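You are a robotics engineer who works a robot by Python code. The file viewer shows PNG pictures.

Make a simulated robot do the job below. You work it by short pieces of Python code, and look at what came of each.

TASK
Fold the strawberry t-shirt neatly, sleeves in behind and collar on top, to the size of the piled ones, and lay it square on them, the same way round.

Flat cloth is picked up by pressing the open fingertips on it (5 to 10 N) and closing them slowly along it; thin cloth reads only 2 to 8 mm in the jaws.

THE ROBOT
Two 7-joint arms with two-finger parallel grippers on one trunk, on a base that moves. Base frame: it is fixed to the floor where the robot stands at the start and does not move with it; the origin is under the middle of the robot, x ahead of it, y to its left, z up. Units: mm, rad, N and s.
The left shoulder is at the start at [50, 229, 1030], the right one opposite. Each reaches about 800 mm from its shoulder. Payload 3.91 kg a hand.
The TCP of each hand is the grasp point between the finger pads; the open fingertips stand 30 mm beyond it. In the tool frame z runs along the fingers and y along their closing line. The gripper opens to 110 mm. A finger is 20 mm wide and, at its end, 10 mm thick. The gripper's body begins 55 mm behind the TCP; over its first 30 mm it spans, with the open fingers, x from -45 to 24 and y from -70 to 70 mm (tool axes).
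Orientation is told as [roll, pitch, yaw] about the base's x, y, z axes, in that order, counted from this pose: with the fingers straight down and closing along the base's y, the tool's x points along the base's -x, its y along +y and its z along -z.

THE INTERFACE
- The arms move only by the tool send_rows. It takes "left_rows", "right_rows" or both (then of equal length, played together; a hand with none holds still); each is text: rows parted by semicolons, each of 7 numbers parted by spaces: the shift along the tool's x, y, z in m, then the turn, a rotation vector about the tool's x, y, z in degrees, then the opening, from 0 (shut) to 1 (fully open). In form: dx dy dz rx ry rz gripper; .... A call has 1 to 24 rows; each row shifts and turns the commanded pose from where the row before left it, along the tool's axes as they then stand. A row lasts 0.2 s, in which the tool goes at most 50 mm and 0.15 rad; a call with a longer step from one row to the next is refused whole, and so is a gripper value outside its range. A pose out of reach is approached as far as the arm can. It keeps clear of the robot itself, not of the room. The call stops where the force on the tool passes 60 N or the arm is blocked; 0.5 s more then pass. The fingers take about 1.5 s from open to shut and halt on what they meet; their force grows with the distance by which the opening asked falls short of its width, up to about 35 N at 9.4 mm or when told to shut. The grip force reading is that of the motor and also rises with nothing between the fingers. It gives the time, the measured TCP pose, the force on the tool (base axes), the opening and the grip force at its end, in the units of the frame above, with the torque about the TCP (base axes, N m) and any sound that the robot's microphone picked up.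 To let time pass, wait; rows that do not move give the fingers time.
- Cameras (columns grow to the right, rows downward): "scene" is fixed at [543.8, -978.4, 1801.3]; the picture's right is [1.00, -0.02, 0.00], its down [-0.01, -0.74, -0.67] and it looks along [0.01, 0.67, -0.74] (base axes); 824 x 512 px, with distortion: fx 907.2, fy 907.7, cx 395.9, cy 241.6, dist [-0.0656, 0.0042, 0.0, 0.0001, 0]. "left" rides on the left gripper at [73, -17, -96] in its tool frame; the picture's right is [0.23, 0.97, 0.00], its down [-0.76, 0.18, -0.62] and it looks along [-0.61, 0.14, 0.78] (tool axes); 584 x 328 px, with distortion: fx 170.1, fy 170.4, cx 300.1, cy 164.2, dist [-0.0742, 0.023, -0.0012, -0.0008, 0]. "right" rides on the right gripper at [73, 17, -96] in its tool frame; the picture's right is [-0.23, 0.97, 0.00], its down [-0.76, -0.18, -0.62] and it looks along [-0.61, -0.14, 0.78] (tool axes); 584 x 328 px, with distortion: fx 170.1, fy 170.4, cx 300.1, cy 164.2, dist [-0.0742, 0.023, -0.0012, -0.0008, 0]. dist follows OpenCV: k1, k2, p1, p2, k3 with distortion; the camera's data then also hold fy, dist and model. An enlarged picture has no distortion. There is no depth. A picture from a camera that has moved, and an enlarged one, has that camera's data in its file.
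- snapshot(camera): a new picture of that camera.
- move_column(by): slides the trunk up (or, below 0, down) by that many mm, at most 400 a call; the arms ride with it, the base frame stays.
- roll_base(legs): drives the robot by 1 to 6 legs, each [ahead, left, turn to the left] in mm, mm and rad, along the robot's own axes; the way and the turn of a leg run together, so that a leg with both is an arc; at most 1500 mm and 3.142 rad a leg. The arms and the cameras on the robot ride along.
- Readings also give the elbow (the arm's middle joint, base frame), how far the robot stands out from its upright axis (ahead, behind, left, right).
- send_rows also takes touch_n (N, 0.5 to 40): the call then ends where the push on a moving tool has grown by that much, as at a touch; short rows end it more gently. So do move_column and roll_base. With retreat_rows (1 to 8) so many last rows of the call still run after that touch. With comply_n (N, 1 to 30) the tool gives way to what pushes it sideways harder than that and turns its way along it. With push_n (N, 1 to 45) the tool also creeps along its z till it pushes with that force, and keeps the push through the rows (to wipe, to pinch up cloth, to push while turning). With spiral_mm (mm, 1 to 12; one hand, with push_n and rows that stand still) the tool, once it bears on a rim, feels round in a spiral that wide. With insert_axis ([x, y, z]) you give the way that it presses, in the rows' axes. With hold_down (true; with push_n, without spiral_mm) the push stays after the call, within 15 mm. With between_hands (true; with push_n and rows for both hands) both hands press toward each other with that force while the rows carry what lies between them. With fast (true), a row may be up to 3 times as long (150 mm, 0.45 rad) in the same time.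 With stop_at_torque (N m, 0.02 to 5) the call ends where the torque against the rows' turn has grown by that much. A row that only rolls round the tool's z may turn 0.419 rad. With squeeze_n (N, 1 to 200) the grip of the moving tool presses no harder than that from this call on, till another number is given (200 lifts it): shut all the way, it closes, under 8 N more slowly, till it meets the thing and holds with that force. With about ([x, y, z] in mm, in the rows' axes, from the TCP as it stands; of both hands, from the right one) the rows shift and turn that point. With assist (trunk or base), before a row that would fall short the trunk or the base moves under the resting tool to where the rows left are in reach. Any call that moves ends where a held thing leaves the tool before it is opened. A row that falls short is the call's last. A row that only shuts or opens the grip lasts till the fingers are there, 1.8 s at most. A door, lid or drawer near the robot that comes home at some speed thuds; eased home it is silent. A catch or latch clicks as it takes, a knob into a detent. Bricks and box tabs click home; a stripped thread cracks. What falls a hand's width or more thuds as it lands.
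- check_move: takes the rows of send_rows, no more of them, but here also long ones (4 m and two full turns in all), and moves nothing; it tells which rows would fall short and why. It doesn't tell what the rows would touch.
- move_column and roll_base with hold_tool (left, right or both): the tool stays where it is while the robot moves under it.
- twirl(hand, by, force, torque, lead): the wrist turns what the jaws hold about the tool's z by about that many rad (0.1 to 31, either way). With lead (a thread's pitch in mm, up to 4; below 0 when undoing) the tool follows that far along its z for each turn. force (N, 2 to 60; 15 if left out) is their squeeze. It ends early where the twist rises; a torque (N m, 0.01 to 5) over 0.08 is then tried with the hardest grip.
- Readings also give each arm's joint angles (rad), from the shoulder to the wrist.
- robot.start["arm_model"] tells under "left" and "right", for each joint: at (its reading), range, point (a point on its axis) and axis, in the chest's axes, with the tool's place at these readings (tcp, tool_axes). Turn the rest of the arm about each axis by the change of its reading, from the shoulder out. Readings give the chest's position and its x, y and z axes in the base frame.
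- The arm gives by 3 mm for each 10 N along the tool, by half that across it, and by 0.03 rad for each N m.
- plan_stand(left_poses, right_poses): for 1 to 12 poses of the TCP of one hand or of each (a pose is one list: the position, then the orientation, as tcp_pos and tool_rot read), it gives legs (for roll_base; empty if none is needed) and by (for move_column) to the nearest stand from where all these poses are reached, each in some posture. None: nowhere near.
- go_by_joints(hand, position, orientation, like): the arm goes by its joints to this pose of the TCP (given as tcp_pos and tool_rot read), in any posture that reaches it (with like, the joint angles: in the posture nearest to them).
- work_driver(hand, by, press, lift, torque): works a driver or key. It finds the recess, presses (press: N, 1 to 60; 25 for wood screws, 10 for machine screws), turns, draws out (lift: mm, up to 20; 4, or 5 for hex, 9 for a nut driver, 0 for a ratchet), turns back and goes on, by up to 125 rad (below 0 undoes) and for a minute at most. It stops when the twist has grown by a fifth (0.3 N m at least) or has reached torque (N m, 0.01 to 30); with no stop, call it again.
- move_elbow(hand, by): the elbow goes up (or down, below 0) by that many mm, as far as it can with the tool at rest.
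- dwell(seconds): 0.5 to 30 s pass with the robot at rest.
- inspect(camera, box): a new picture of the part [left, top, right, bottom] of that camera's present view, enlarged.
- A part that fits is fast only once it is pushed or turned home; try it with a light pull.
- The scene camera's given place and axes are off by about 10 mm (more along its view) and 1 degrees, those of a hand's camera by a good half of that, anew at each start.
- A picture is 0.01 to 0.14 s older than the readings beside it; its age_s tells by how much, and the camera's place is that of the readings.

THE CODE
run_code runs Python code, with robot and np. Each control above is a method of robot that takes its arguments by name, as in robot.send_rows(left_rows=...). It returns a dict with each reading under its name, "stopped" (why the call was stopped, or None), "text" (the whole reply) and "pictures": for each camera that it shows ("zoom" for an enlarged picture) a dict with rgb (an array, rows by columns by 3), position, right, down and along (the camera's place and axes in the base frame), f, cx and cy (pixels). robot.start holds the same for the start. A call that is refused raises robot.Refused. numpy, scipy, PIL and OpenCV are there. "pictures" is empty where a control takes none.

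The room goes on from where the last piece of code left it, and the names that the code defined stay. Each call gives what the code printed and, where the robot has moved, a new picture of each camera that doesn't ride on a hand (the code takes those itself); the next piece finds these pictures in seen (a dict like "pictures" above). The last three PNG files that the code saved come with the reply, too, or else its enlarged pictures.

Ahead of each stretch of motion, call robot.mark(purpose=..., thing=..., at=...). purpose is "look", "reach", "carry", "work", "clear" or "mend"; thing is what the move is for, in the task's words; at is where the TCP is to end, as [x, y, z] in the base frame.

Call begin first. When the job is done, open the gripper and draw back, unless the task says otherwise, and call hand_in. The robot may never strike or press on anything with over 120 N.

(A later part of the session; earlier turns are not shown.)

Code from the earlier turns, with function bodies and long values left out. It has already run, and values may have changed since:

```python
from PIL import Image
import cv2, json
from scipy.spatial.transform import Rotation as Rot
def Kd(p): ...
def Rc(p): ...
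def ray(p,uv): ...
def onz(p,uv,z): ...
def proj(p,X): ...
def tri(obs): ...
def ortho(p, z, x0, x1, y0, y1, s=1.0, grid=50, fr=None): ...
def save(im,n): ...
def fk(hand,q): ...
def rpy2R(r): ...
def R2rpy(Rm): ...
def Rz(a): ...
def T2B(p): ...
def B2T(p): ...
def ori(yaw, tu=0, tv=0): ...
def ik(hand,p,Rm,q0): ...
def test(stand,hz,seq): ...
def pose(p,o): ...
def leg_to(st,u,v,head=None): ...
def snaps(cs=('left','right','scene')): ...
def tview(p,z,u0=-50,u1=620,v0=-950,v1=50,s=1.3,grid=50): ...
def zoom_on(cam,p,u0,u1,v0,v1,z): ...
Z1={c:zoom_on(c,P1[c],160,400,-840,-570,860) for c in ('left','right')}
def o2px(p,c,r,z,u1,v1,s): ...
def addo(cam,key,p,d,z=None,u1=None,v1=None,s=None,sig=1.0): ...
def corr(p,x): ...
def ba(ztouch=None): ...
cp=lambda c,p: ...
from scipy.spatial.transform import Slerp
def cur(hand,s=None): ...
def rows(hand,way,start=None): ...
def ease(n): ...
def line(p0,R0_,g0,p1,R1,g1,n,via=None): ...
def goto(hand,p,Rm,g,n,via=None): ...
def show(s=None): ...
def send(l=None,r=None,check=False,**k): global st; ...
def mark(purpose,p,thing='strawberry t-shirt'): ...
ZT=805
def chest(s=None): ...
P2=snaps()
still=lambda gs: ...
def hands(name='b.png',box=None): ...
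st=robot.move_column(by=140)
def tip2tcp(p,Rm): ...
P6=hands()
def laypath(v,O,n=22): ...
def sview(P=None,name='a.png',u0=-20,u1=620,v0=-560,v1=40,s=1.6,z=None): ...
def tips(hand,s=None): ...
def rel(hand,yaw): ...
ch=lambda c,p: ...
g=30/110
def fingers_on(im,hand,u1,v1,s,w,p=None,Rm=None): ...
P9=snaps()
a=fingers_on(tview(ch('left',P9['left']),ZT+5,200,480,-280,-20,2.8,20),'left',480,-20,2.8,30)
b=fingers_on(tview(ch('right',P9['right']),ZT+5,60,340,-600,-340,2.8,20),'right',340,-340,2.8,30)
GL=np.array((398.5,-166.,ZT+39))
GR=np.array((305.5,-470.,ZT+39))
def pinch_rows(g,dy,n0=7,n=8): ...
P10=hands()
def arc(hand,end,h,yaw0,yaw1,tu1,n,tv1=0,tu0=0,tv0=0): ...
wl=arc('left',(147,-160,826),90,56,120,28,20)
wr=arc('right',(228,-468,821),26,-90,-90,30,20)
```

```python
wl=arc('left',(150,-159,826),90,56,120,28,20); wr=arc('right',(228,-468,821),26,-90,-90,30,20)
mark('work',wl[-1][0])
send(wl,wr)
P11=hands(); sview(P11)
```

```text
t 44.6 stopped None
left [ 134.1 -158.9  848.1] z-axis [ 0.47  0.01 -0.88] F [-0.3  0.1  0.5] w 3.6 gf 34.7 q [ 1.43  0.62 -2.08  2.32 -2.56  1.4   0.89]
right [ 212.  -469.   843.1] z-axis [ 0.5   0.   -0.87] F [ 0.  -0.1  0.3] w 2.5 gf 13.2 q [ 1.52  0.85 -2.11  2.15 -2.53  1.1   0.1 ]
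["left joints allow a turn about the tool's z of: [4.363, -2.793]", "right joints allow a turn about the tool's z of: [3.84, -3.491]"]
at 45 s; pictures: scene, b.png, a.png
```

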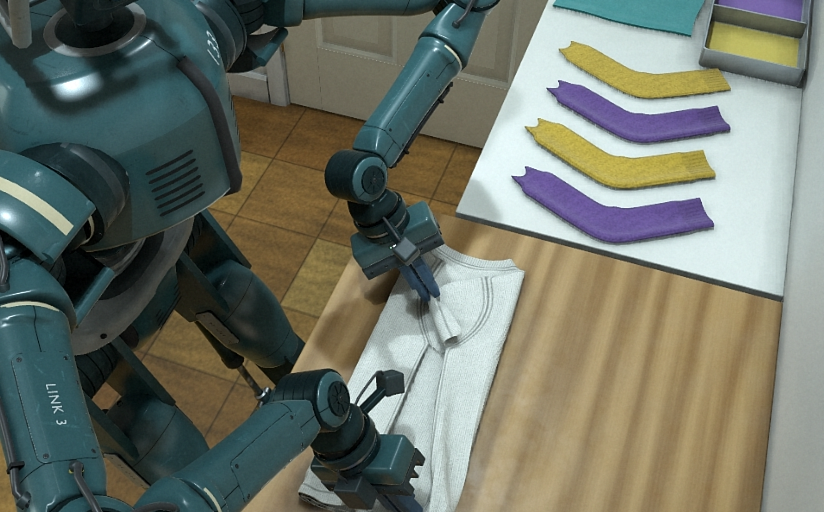

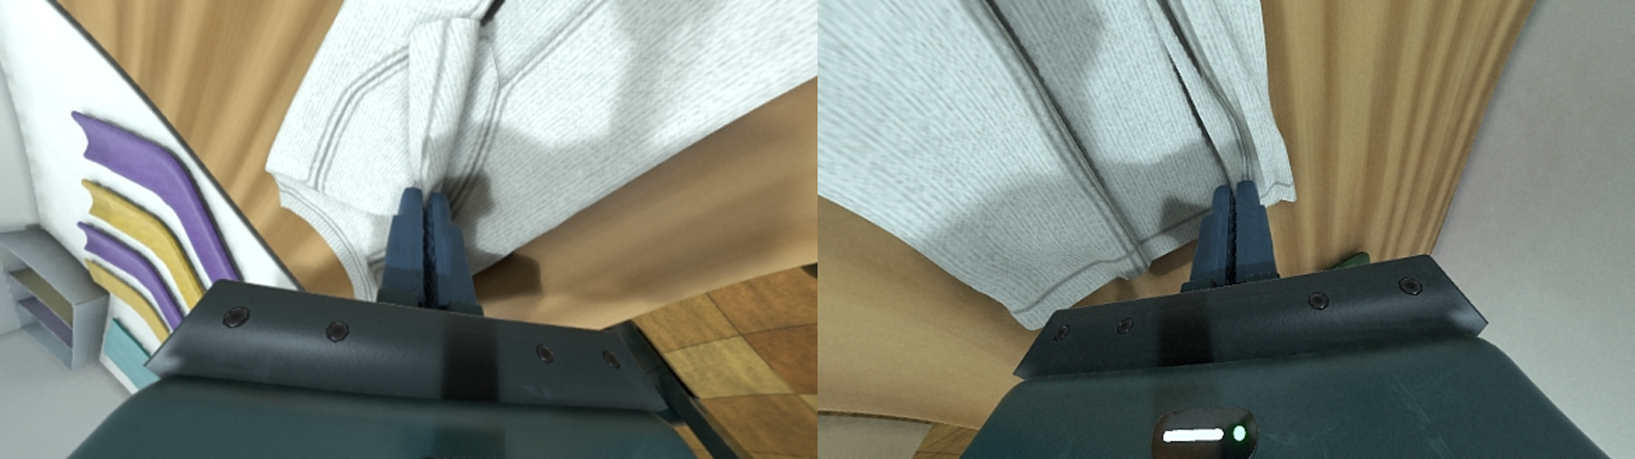

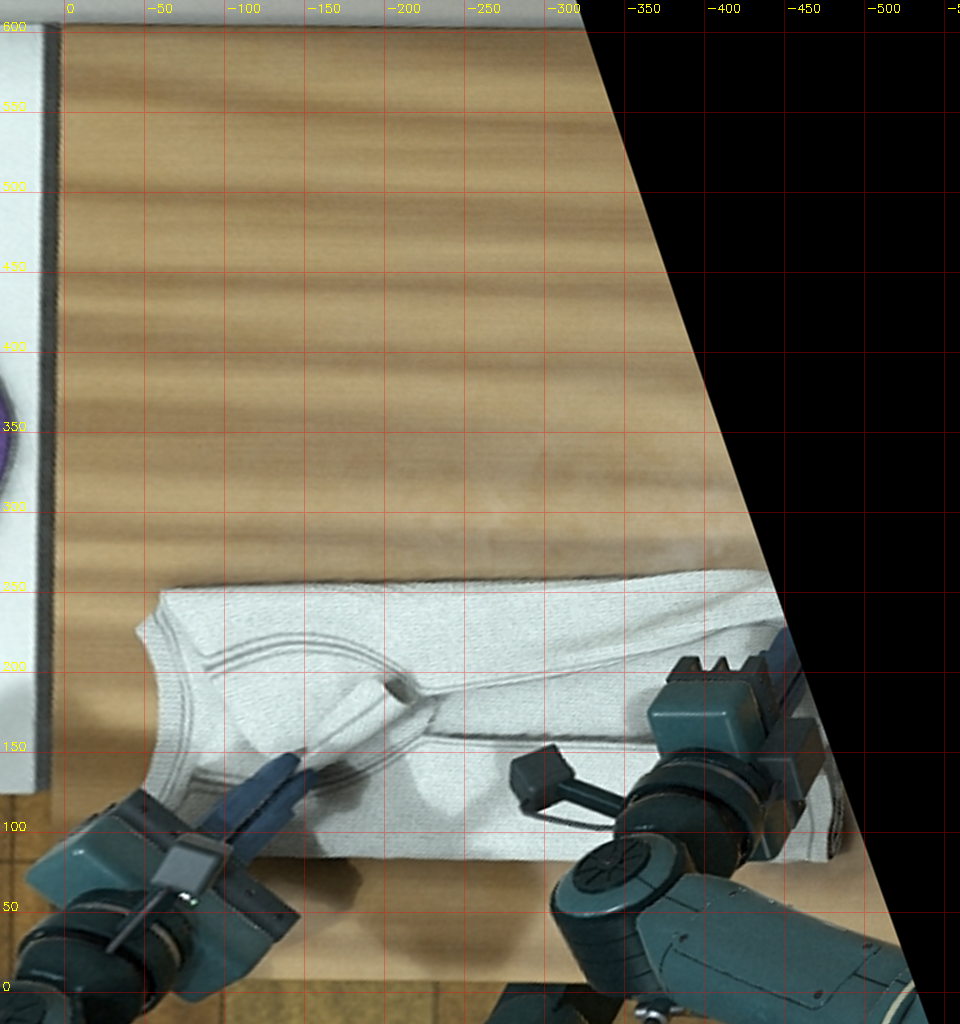

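```python
def path(hand,pts,O,n,g=0):
    from scipy.interpolate import CubicSpline
    pts=np.array([tips(hand)]+[np.array(p,float) for p in pts]); s=np.r_[0,np.cumsum(np.linalg.norm(np.diff(pts,axis=0),axis=1))]
    cs=CubicSpline(s/s[-1],pts,bc_type='natural'); R0_=cur(hand)[1]; sl=Slerp([0,1],Rot.from_matrix([R0_,O])); w=[]
    for t in ease(n):
        t=min(t,1.); Rm=sl(t).as_matrix(); w.append((tip2tcp(cs(t),Rm),Rm,g))
    return w
print(tips('left'),tips('right'))
wl=path('left',[(165,-159,852),(185,-159,858),(176,-159,840),(168,-159,827)],ori(120,28),9)
wr=path('right',[(224,-469,820),(219,-469,819)],ori(-90,30),9)
mark('mend',wl[-1][0])
send(wl,wr)
P12=hands(); sview(P12,u0=0,u1=350,s=2.2)
```

```text
[ 148.19325035 -158.6405499   821.61031007] [ 226.8263642  -469.03393329  817.03566389]
t 47.0 stopped None
left [ 154.1 -158.2  853.4] z-axis [ 0.47 -0.01 -0.88] F [-0.5  0.4  0.1] w 3.6 gf 35.3 q [ 1.45  0.64 -2.05  2.28 -2.52  1.34  0.84]
right [ 203.7 -469.1  845.2] z-axis [ 0.5   0.   -0.87] F [ 0.4 -0.1  0.2] w 2.3 gf 13.6 q [ 1.51  0.86 -2.11  2.19 -2.56  1.12  0.12]
["left joints allow a turn about the tool's z of: [4.363, -2.793]", "right joints allow a turn about the tool's z of: [3.84, -3.491]"]
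at 47 s; pictures: scene, b.png, a.png
```

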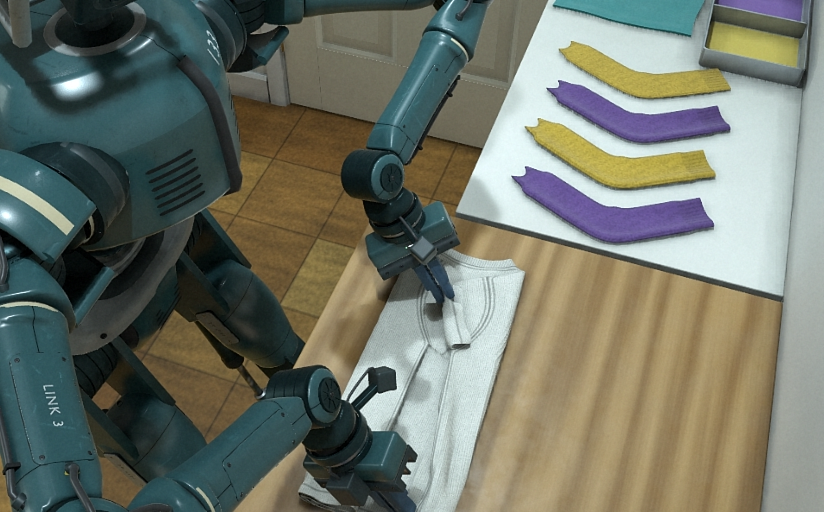

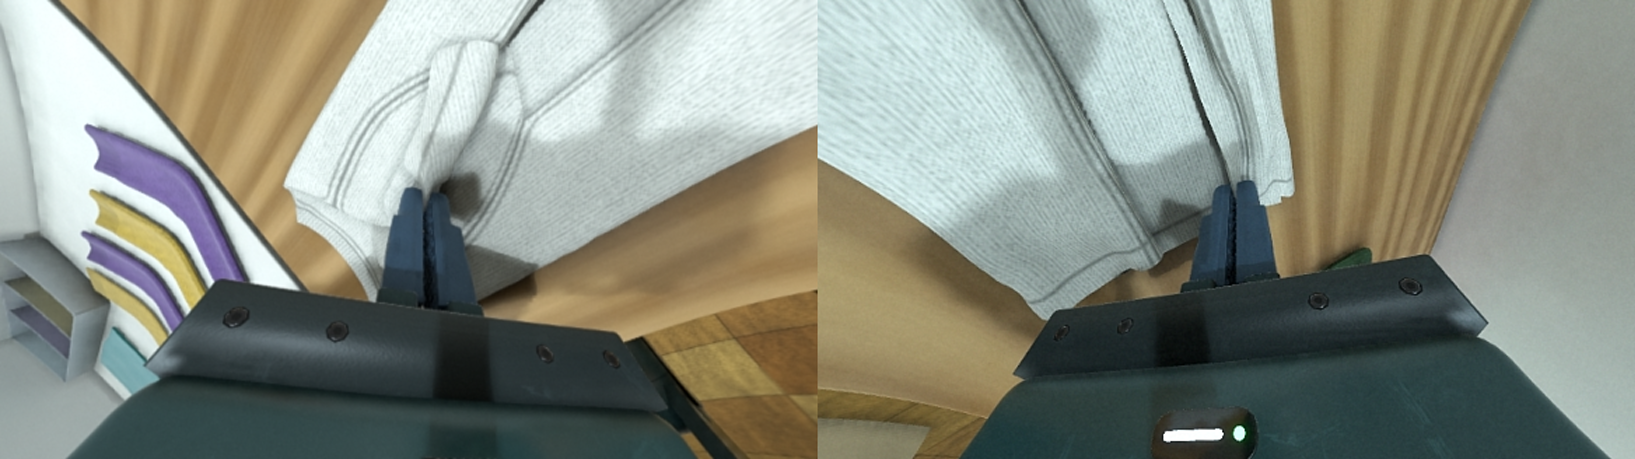

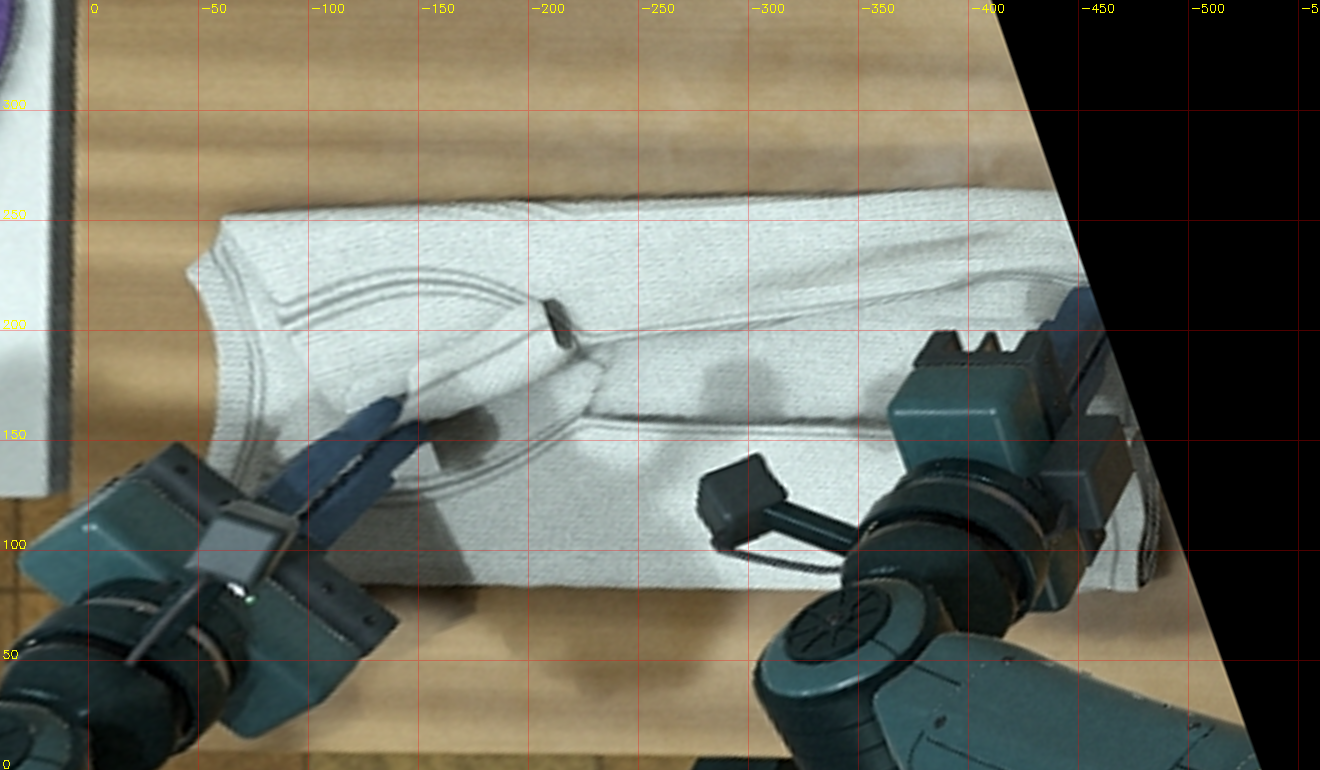

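```python
wl=path('left',[(158,-158,829),(149,-158,827)],ori(120,30),3); wr=[(cur('right')[0],cur('right')[1],0)]*3
def rel2(t,yaw0,yaw1,tl0,steps):
    w=[]
    for du,dv,dz,f,gg in steps:
        O=ori(yaw0+(yaw1-yaw0)*f,tl0*(1-f)); w.append((tip2tcp(np.array(t)+[du,dv,dz],O),O,gg))
    return w
steps=[(0,0,2,0,.10),(-2,0,4,0,.2),(-6,0,6,0,.27),(-14,0,11,.1,.3),(-22,0,22,.27,.3),(-26,0,40,.46,.3),(-26,0,60,.65,.3),(-24,0,78,.84,.3),(-22,0,90,1,.3)]
wl+=rel2((149,-158,827),120,100,30,steps); wr+=rel2(tips('right'),-90,-90,30,steps)
send(wl,wr,check=True)
mark('clear',wl[-1][0])
send(wl,wr)
P13=hands(); sview(P13,u0=0,u1=350,s=2.2)
save(np.hstack([tview(ch('left',P13['left']),ZT+12,40,320,-280,10,2.6,20),tview(ch('right',P13['right']),ZT+10,40,320,-620,-340,2.6,20)]),'c.png')
```

```text
every row is in reach
t 50.0 stopped None
left [ 127.5 -158.   947.3] z-axis [ 0.  0. -1.] F [-0.4 -0.  -0.2] w 33.0 gf 0.2 q [ 1.74  0.69 -1.86  2.21 -1.58  1.34  0.11]
right [ 197.1 -468.   939.2] z-axis [-0. -0. -1.] F [ 0.2 -0.2  0. ] w 33.3 gf 0.0 q [ 1.79  0.82 -1.96  2.   -1.53  1.3  -0.42]
["left joints allow a turn about the tool's z of: [2.967, -2.793]", "right joints allow a turn about the tool's z of: [3.316, -2.443]"]
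at 50 s; pictures: scene, b.png, a.png, c.png
```

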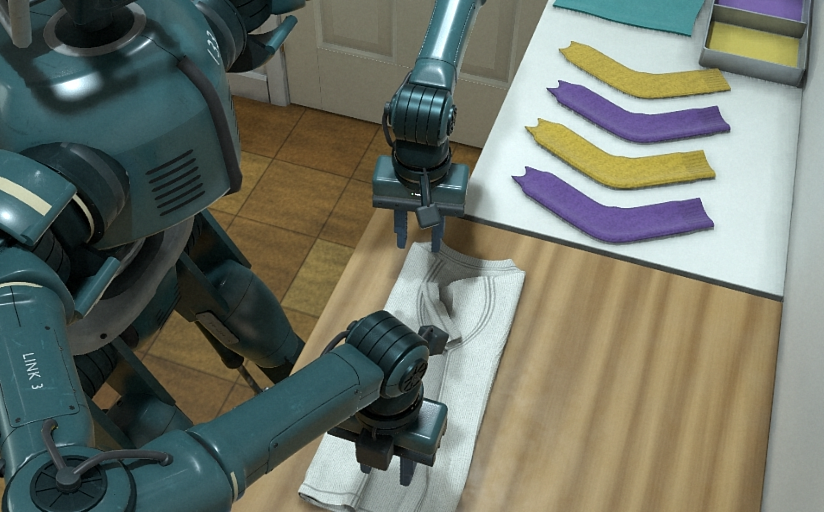

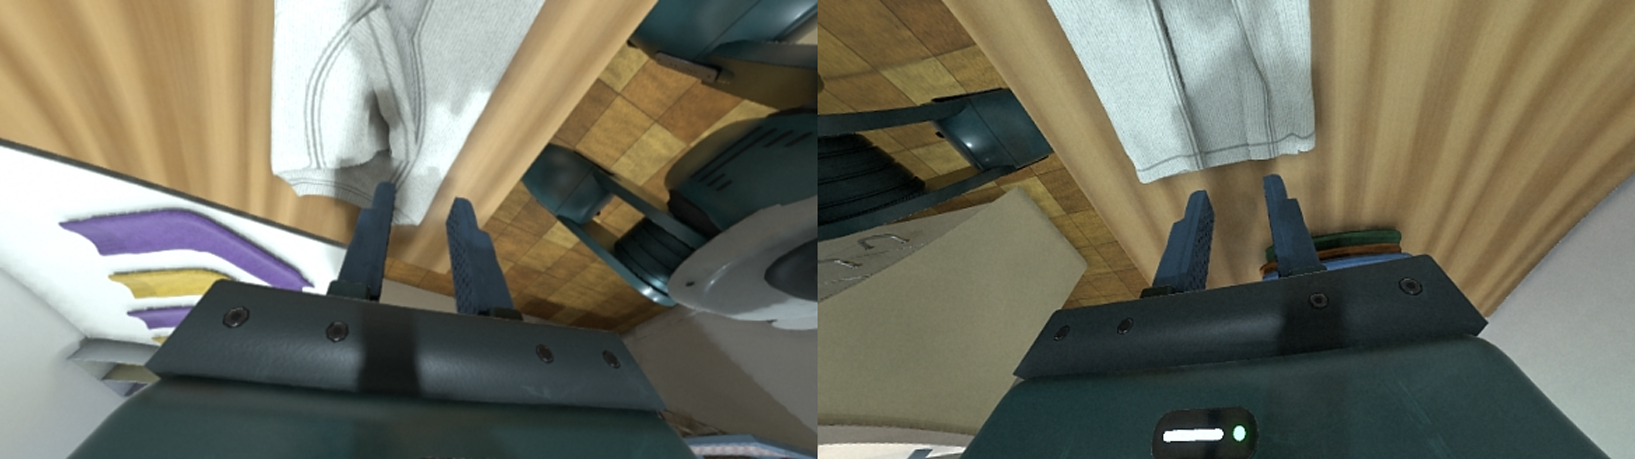

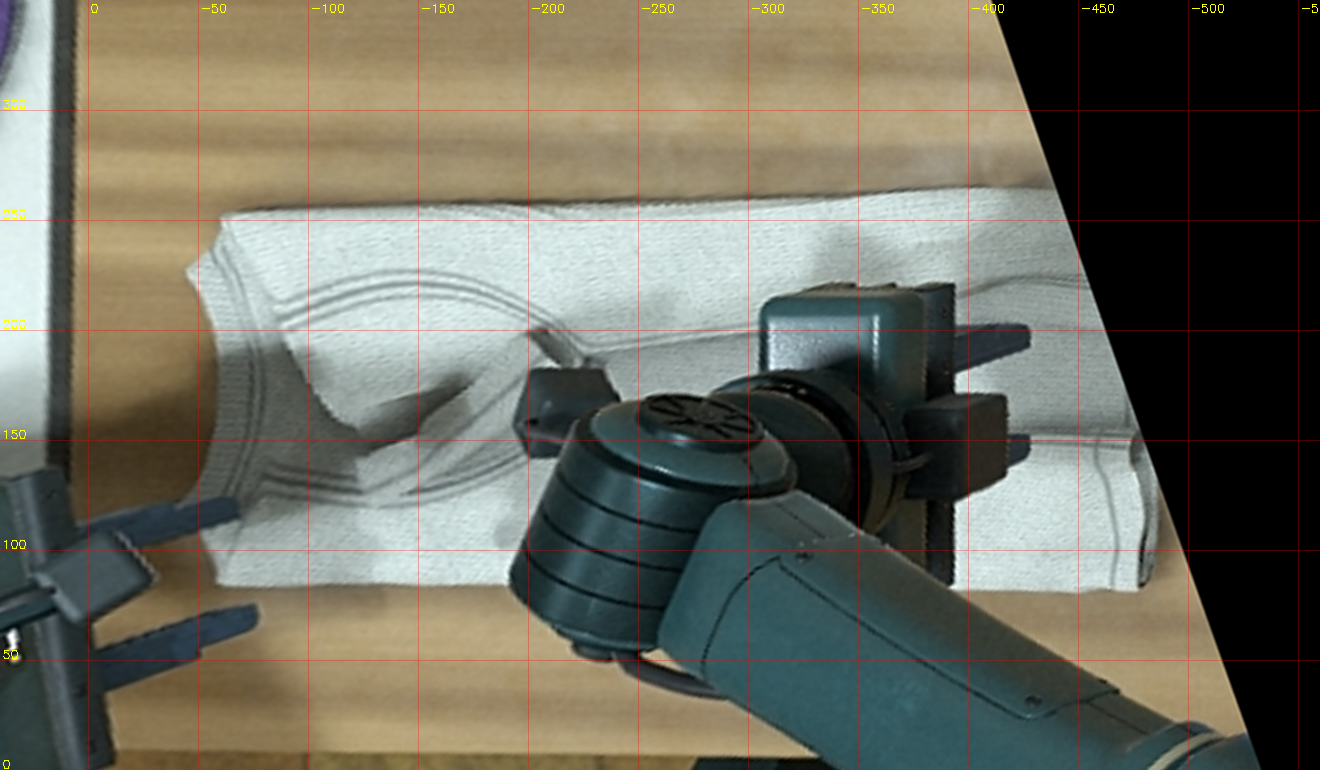

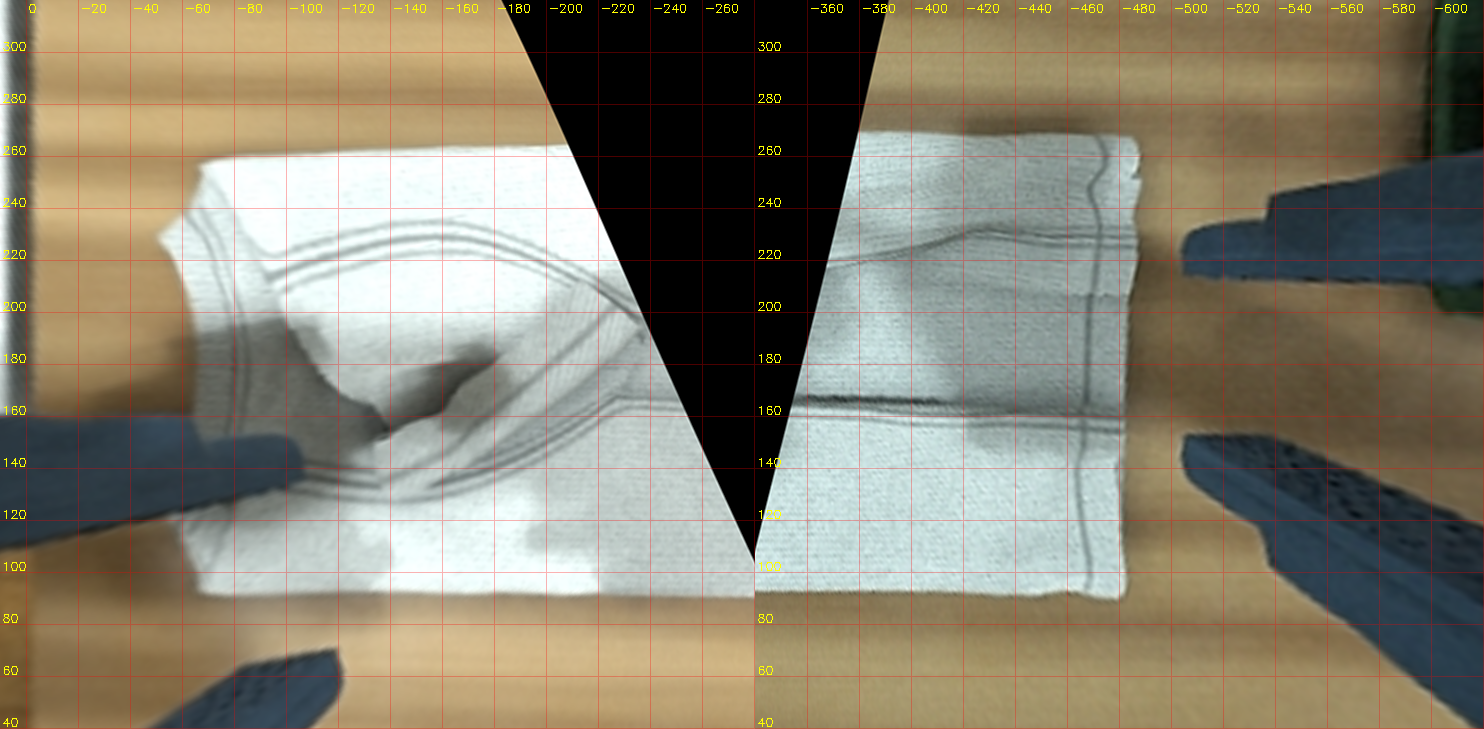

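```python
save(robot.inspect(camera='scene',box=[390,250,530,360])['pictures']['zoom']['rgb'],'a.png')
a=robot.inspect(camera='left',box=[180,0,380,170])['pictures']['zoom']['rgb']; b=robot.inspect(camera='right',box=[200,0,400,140])['pictures']['zoom']['rgb']
save(cv2.resize(np.hstack([a,b]),None,fx=1.4,fy=1.4,interpolation=cv2.INTER_CUBIC),'b.png')
save(robot.inspect(camera='scene',box=[290,420,490,511])['pictures']['zoom']['rgb'],'c.png')
```

```text
at 50 s; pictures: a.png, b.png, c.png
```

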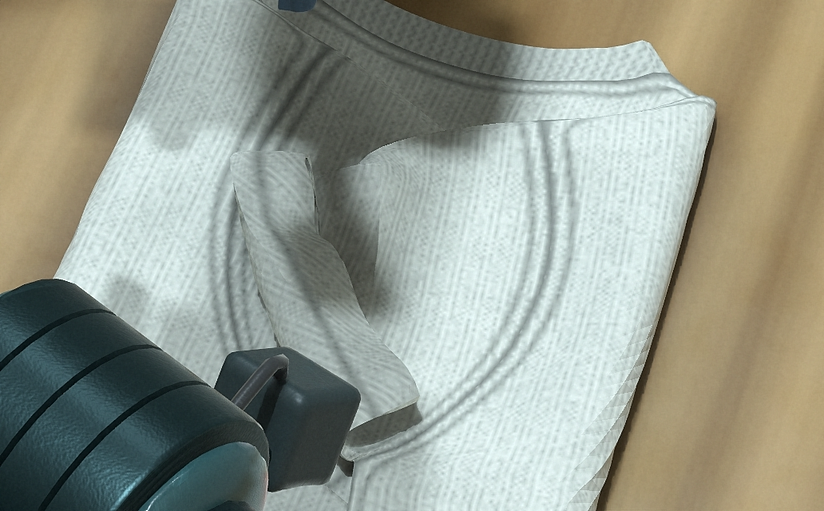

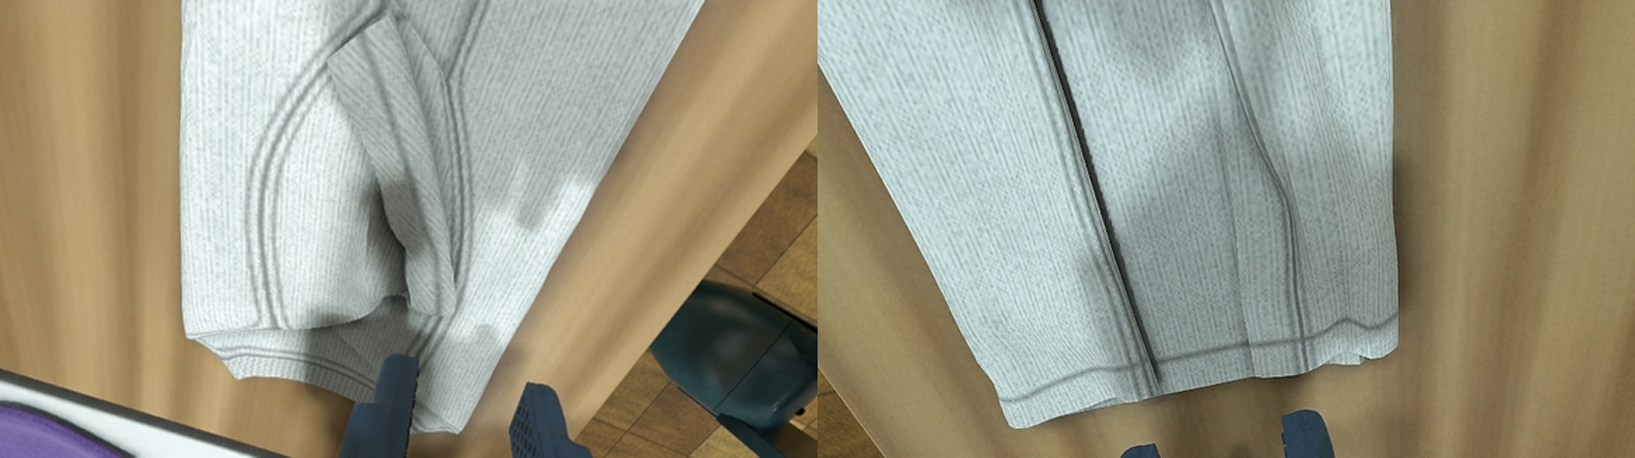

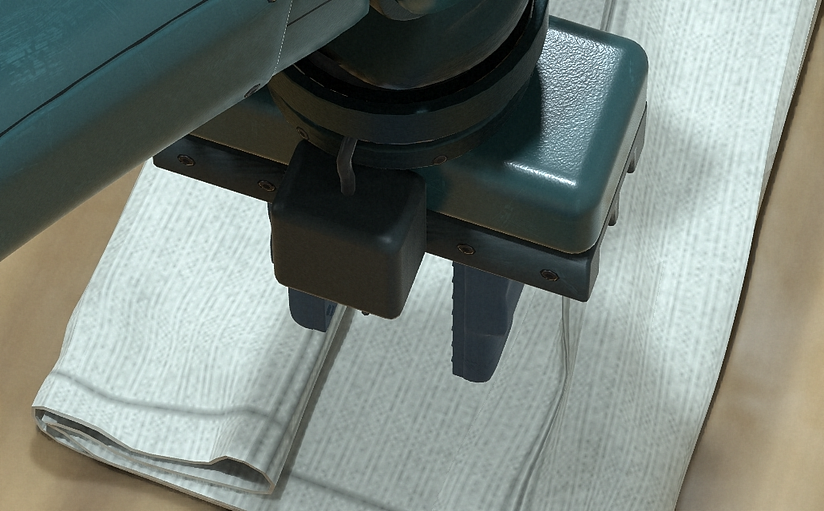

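```python
zs=cp('scene',robot.inspect(camera='scene',box=[390,250,530,360])['pictures']['zoom']); zl=cp('left',robot.inspect(camera='left',box=[180,0,380,170])['pictures']['zoom'])
for nm,a,b in [('free top corner',(312,155),(410,308)),('tab fold end',(232,155),(455,315)),('free low corner',(416,402),(328,58)),('seam end',(545,121),(267,328)),('bump',(365,158),(385,298)),('corner B',(715,100),(185,335)),('collar tip',(645,40),(240,379)),('tab mid',(322,237),(395,225)),('seam A end',(315,52),(437,318))]:
    X,e=tri([(zs,a),(zl,np.array(b)/1.4)]); print(nm,B2T(X).round(1),e)
```

```text
free top corner [ 147.  -140.6  832. ] [4.4, 1.8]
tab fold end [ 124.4 -145.8  829.3] [2.6, 1.0]
free low corner [ 203.5 -217.   834.5] [1.0, 0.7]
seam end [ 209.3 -100.4  828. ] [3.6, 1.5]
bump [ 161.3 -140.4  835.1] [10.8, 4.7]
corner B [253.7 -69.1 817.2] [2.8, 1.2]
collar tip [226.1 -43.3 805.8] [3.2, 1.2]
tab mid [ 163.4 -177.6  845.2] [2.4, 1.3]
seam A end [ 149.5 -175.6  920. ] [28.6, 19.3]
at 50 s; pictures: 112_zoom.png, 113_zoom.png
```

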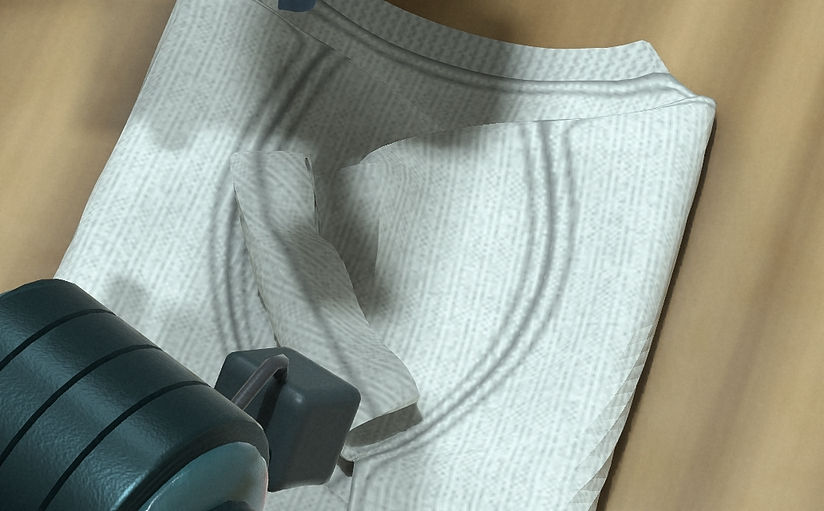

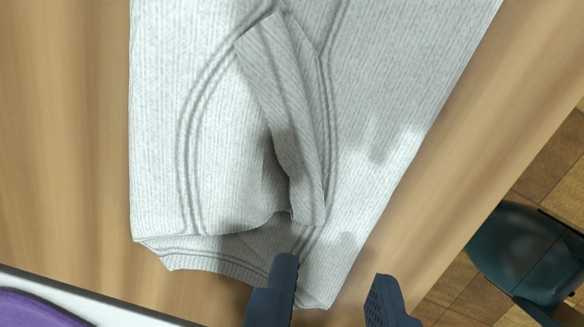

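```python
O34=ori(34); g=35/110
s0=np.array((201,-174,826.)); s1=np.array((128,-223,824.))
wl=goto('left',tip2tcp(s0,O34),O34,g,11,via=(215,-160,940))
wl+=[(tip2tcp(s0+(s1-s0)*t,O34),O34,g) for t in np.linspace(0,1,9)[1:]]
wl+=[(tip2tcp(s1+d,ori(y)),ori(y),g) for d,y in [((-7,-8,8),33),((-12,-25,30),29),((-14,-50,60),22)]]
ORF=ori(-180,-8,7)
wr=goto('right',tip2tcp((243,-482,860),ORF),ORF,40/110,16); wr+=[wr[-1]]*(len(wl)-len(wr))
send(wl,wr,check=True)
robot.mark(purpose='work',thing='strawberry t-shirt sleeve',at=[float(x) for x in T2B(tip2tcp(s1,O34))])
send(wl,wr)
P14=hands(); sview(P14,u0=0,u1=350,s=2.2)
save(robot.inspect(camera='scene',box=[370,250,540,380])['pictures']['zoom']['rgb'],'c.png')
```

```text
every row is in reach
t 55.0 stopped None
left [ 113.5 -273.6  913.6] z-axis [-0.    0.01 -1.  ] F [-0.2 -0.1  0. ] w 35.0 gf 0.1 q [ 1.61  0.27 -1.83  2.   -1.64  1.33 -1.03]
right [ 246.9 -485.8  889.6] z-axis [-0.14  0.12 -0.98] F [0.3 0.2 0. ] w 39.3 gf 0.0 q [ 1.65  0.76 -1.99  1.64 -1.34  1.22  0.78]
["left joints allow a turn about the tool's z of: [1.92, -4.014]", "right joints allow a turn about the tool's z of: [2.269, -3.665]"]
at 55 s; pictures: scene, b.png, a.png, c.png
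```

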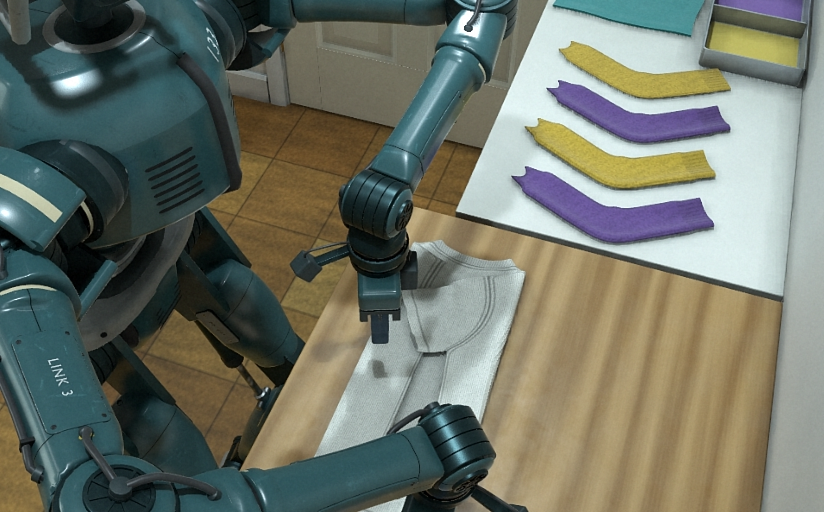

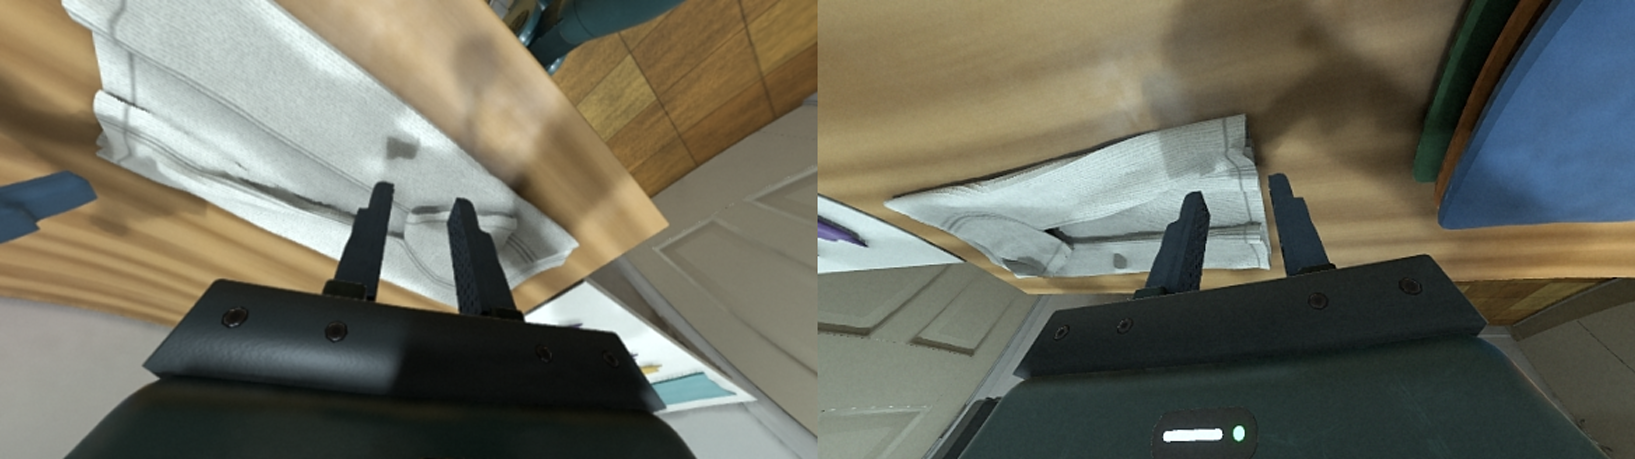

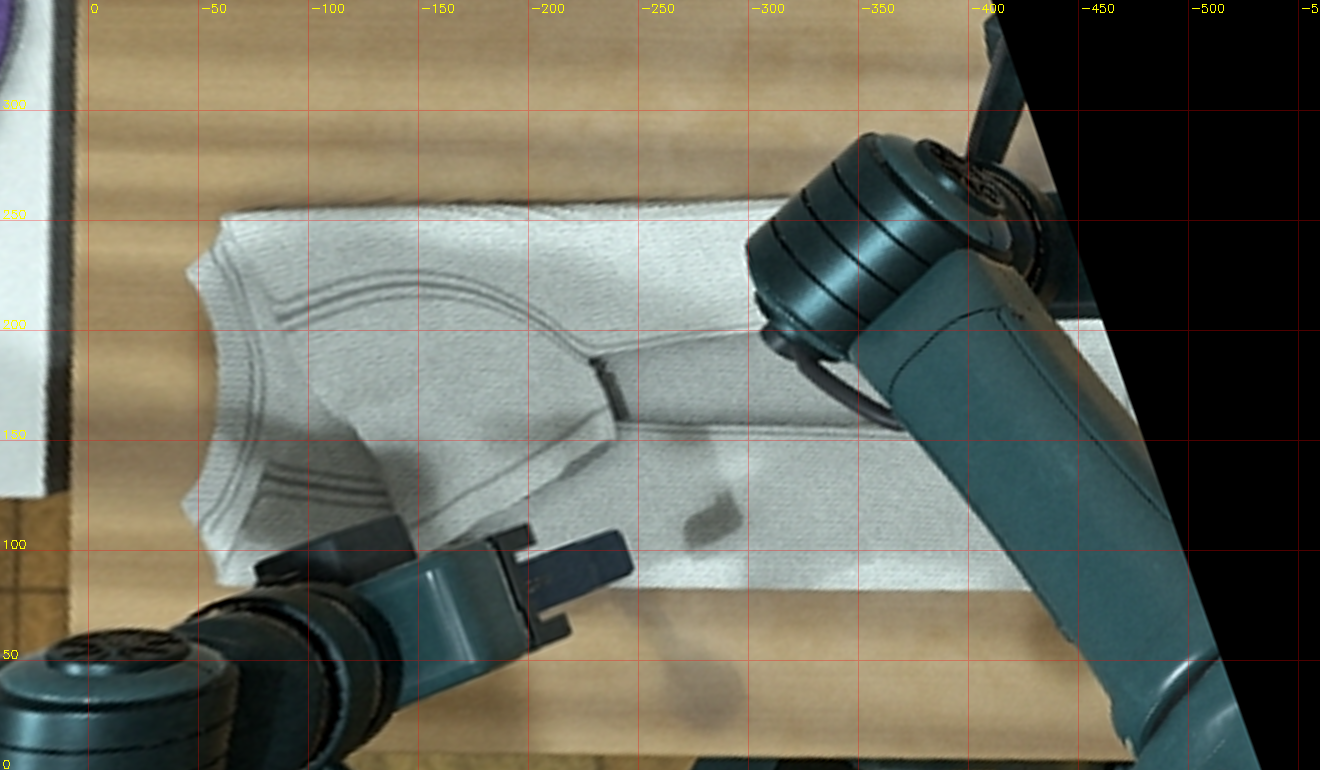

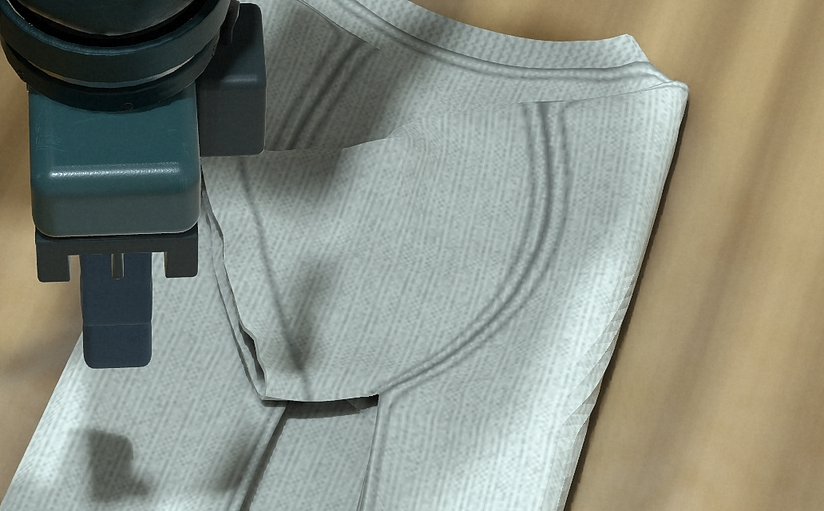

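```python
import os,glob
print(sorted(os.listdir('.'))[:30])
im=Image.open('008_zoom.png'); print(im.info)
```

```text
['.link', '.mark', '.new', '.shown', 'a.png', 'b.png', 'c.png', 'left0.png', 'now.json', 'o_left.png', 'o_right.png', 'o_scene.png', 'pics', 'printed.txt', 'right0.png', 'scene0.png', 'z.png', 'z2.png']
Traceback (most recent call last):
  File "code31", line 4, in <module>
    im=Image.open('008_zoom.png'); print(im.info)
FileNotFoundError: [Errno 2] No such file or directory: '008_zoom.png'
at 55 s; pictures: none, as the robot has not moved
```

```python
fs=sorted(glob.glob('pics/*zoom*')); print(fs[:12])
for f in fs[:9]:
    im=Image.open(f); print(f,im.size,im.info)
```

```text
['pics/008_zoom.json', 'pics/008_zoom.png', 'pics/009_zoom.json', 'pics/009_zoom.png', 'pics/010_zoom.json', 'pics/010_zoom.png', 'pics/011_zoom.json', 'pics/011_zoom.png', 'pics/012_zoom.json', 'pics/012_zoom.png', 'pics/013_zoom.json', 'pics/013_zoom.png']
Traceback (most recent call last):
  File "code32", line 4, in <module>
    im=Image.open(f); print(f,im.size,im.info)
PIL.UnidentifiedImageError: cannot identify image file 'pics/008_zoom.json'
at 55 s; pictures: none, as the robot has not moved
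```

```python
print(open('pics/015_zoom.json').read())
def loadpic(n):
    d=json.load(open(f'pics/{n}.json')); d={k:(np.array(v) if isinstance(v,list) else v) for k,v in d.items()}
    d['rgb']=np.array(Image.open(f'pics/{n}.png').convert('RGB')); return d
Z0=loadpic('015_zoom')
obs0=cp('right',Z0)
for nm,a,b,c in [('collar tip far',(663,277),(1393-750,263),(370/2,464/2)),('collar tip near',(657,518),None,(245/2,278/2))]:
    o=[(cp('left',Z1['left']),o2px(Z1['left'],*a,865,420,-560,2.5)),(obs0,c)]
    if b: o.append((cp('right',Z1['right']),o2px(Z1['right'],*b,865,420,-560,2.5)))
    X,e=tri(o); print(nm,B2T(X).round(1),e)
save(np.hstack([tview(p,855,150,400,-850,-570,2.0,20) for p in (obs0,cp('right',Z1['right']),cp('left',Z1['left']))]),'a.png')
save(np.hstack([tview(cp('right',P[ 'right']),855,150,400,-850,-570,2.0,20) for P in (P2,P6,P14)]),'b.png')
```

```text
{"position": [254.7, -335.6, 1191.0], "right": [0.2293, 0.9733, 0.0069], "down": [0.7567, -0.1827, 0.6277], "along": [0.6123, -0.1387, -0.7785], "f": 657.6, "cx": 810.0, "cy": 97.7, "age_s": 0.041}
collar tip far [ 321.  -826.8  855.3] [1.8, 2.8, 0.7]
collar tip near [ 222.2 -824.4  855.2] [3.2, 3.5]
at 55 s; pictures: a.png, b.png
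```

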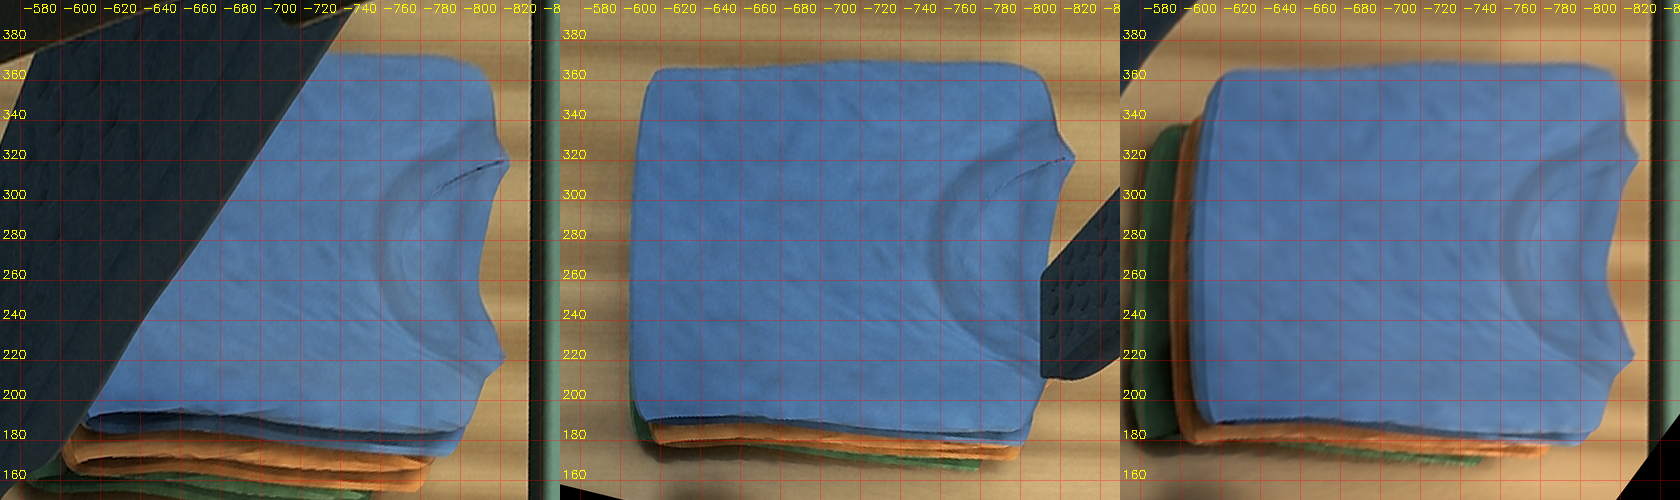

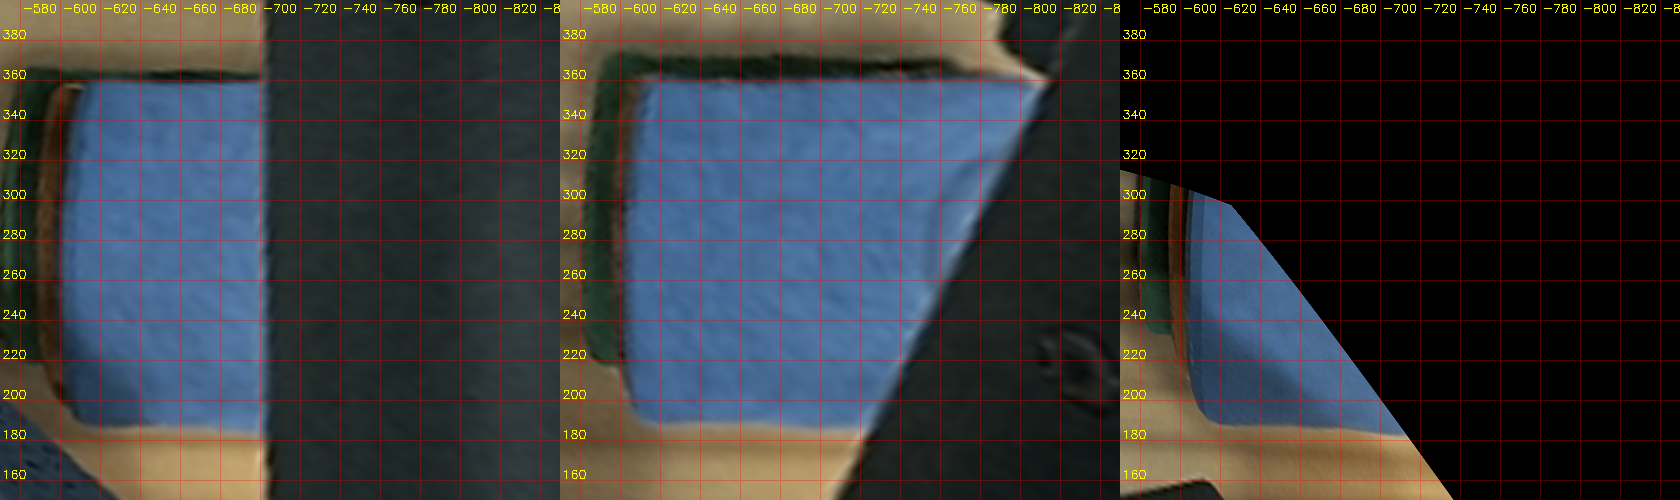

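```python
g=40/110
OLN=ori(0,4); ORF=ori(-180,-4)
wl=goto('left',tip2tcp((108,-451,850),OLN),OLN,g,9,via=(100,-400,915)); wr=goto('right',tip2tcp((250,-457,850),ORF),ORF,g,9)
send(wl+[(tip2tcp((108,-451,808),OLN),OLN,g),(tip2tcp((108,-431,808),OLN),OLN,0)],wr+[(tip2tcp((250,-457,808),ORF),ORF,g),(tip2tcp((250,-437,808),ORF),ORF,0)],check=True)
```

```text
every row is in reach
at 55 s; pictures: scene
```

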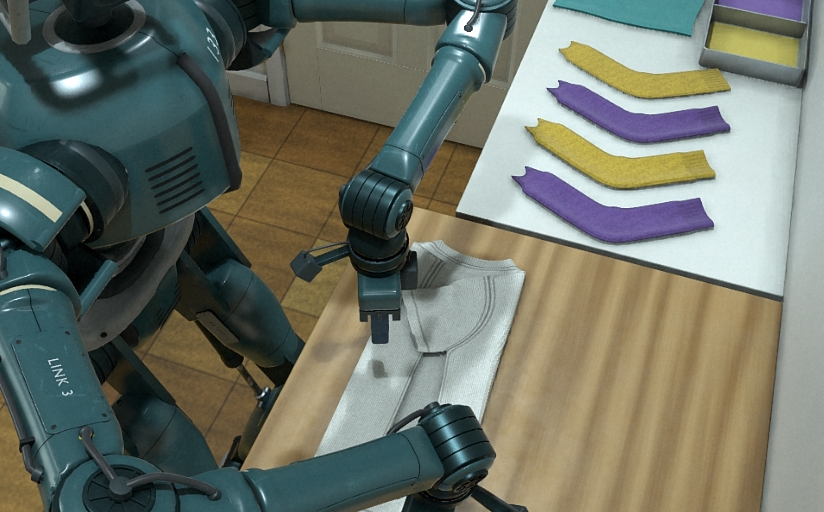

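```python
def armgap():
    c=chest(); segs={}
    for h in ('left','right'):
        p,Rm,pts=fk(h,np.array(st[h+'_joint angles'])); segs[h]=[pts[1]+c,pts[3]+c,pts[5]+c,p+c]
    def samp(s): return np.vstack([np.linspace(s[i],s[i+1],30) for i in range(3)])
    A,B=samp(segs['left']),samp(segs['right']); D=np.linalg.norm(A[:,None]-B[None],axis=2); i,j=np.unravel_index(D.argmin(),D.shape)
    print('gap',D.min().round(),A[i].round(),B[j].round(),'elbows',segs['left'][1].round(),segs['right'][1].round())
armgap()
mark('reach',(108,-451,840))
send(wl,wr); armgap()
P15=hands()
def tipfingers(im,hand,u1,v1,s,w):
    p,Rm=cur(hand); return fingers_on(im,hand,u1,v1,s,w,tips(hand),Rm)
a=tipfingers(tview(ch('left',P15['left']),ZT+10,50,310,-560,-340,3,20),'left',310,-340,3,40)
b=tipfingers(tview(ch('right',P15['right']),ZT+10,50,310,-560,-340,3,20),'right',310,-340,3,40)
save(np.hstack([a,b]),'a.png')
```

```text
gap 252.0 [ 114. -274.  914.] [ 247. -486.  889.] elbows [ 142.   15. 1178.] [  75. -708. 1183.]
t 57.5 stopped None
left [ 105.8 -450.9  880.4] z-axis [ 0.07  0.   -1.  ] F [-0.2  0.   0. ] w 41.0 gf 0.0 q [ 1.5  -0.31 -1.84  1.44 -1.68  1.33 -1.36]
right [ 252.5 -457.1  879.3] z-axis [-0.07  0.   -1.  ] F [-0.1 -0.   0.1] w 39.3 gf 0.1 q [ 1.66  0.64 -2.02  1.65 -1.46  1.21  0.97]
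["left joints allow a turn about the tool's z of: [1.571, -4.363]", "right joints allow a turn about the tool's z of: [2.094, -3.84]"]
gap 146.0 [ 106. -451.  880.] [ 252. -457.  879.] elbows [ 126. -162. 1147.] [  98. -677. 1186.]
at 58 s; pictures: scene, b.png, a.png
```

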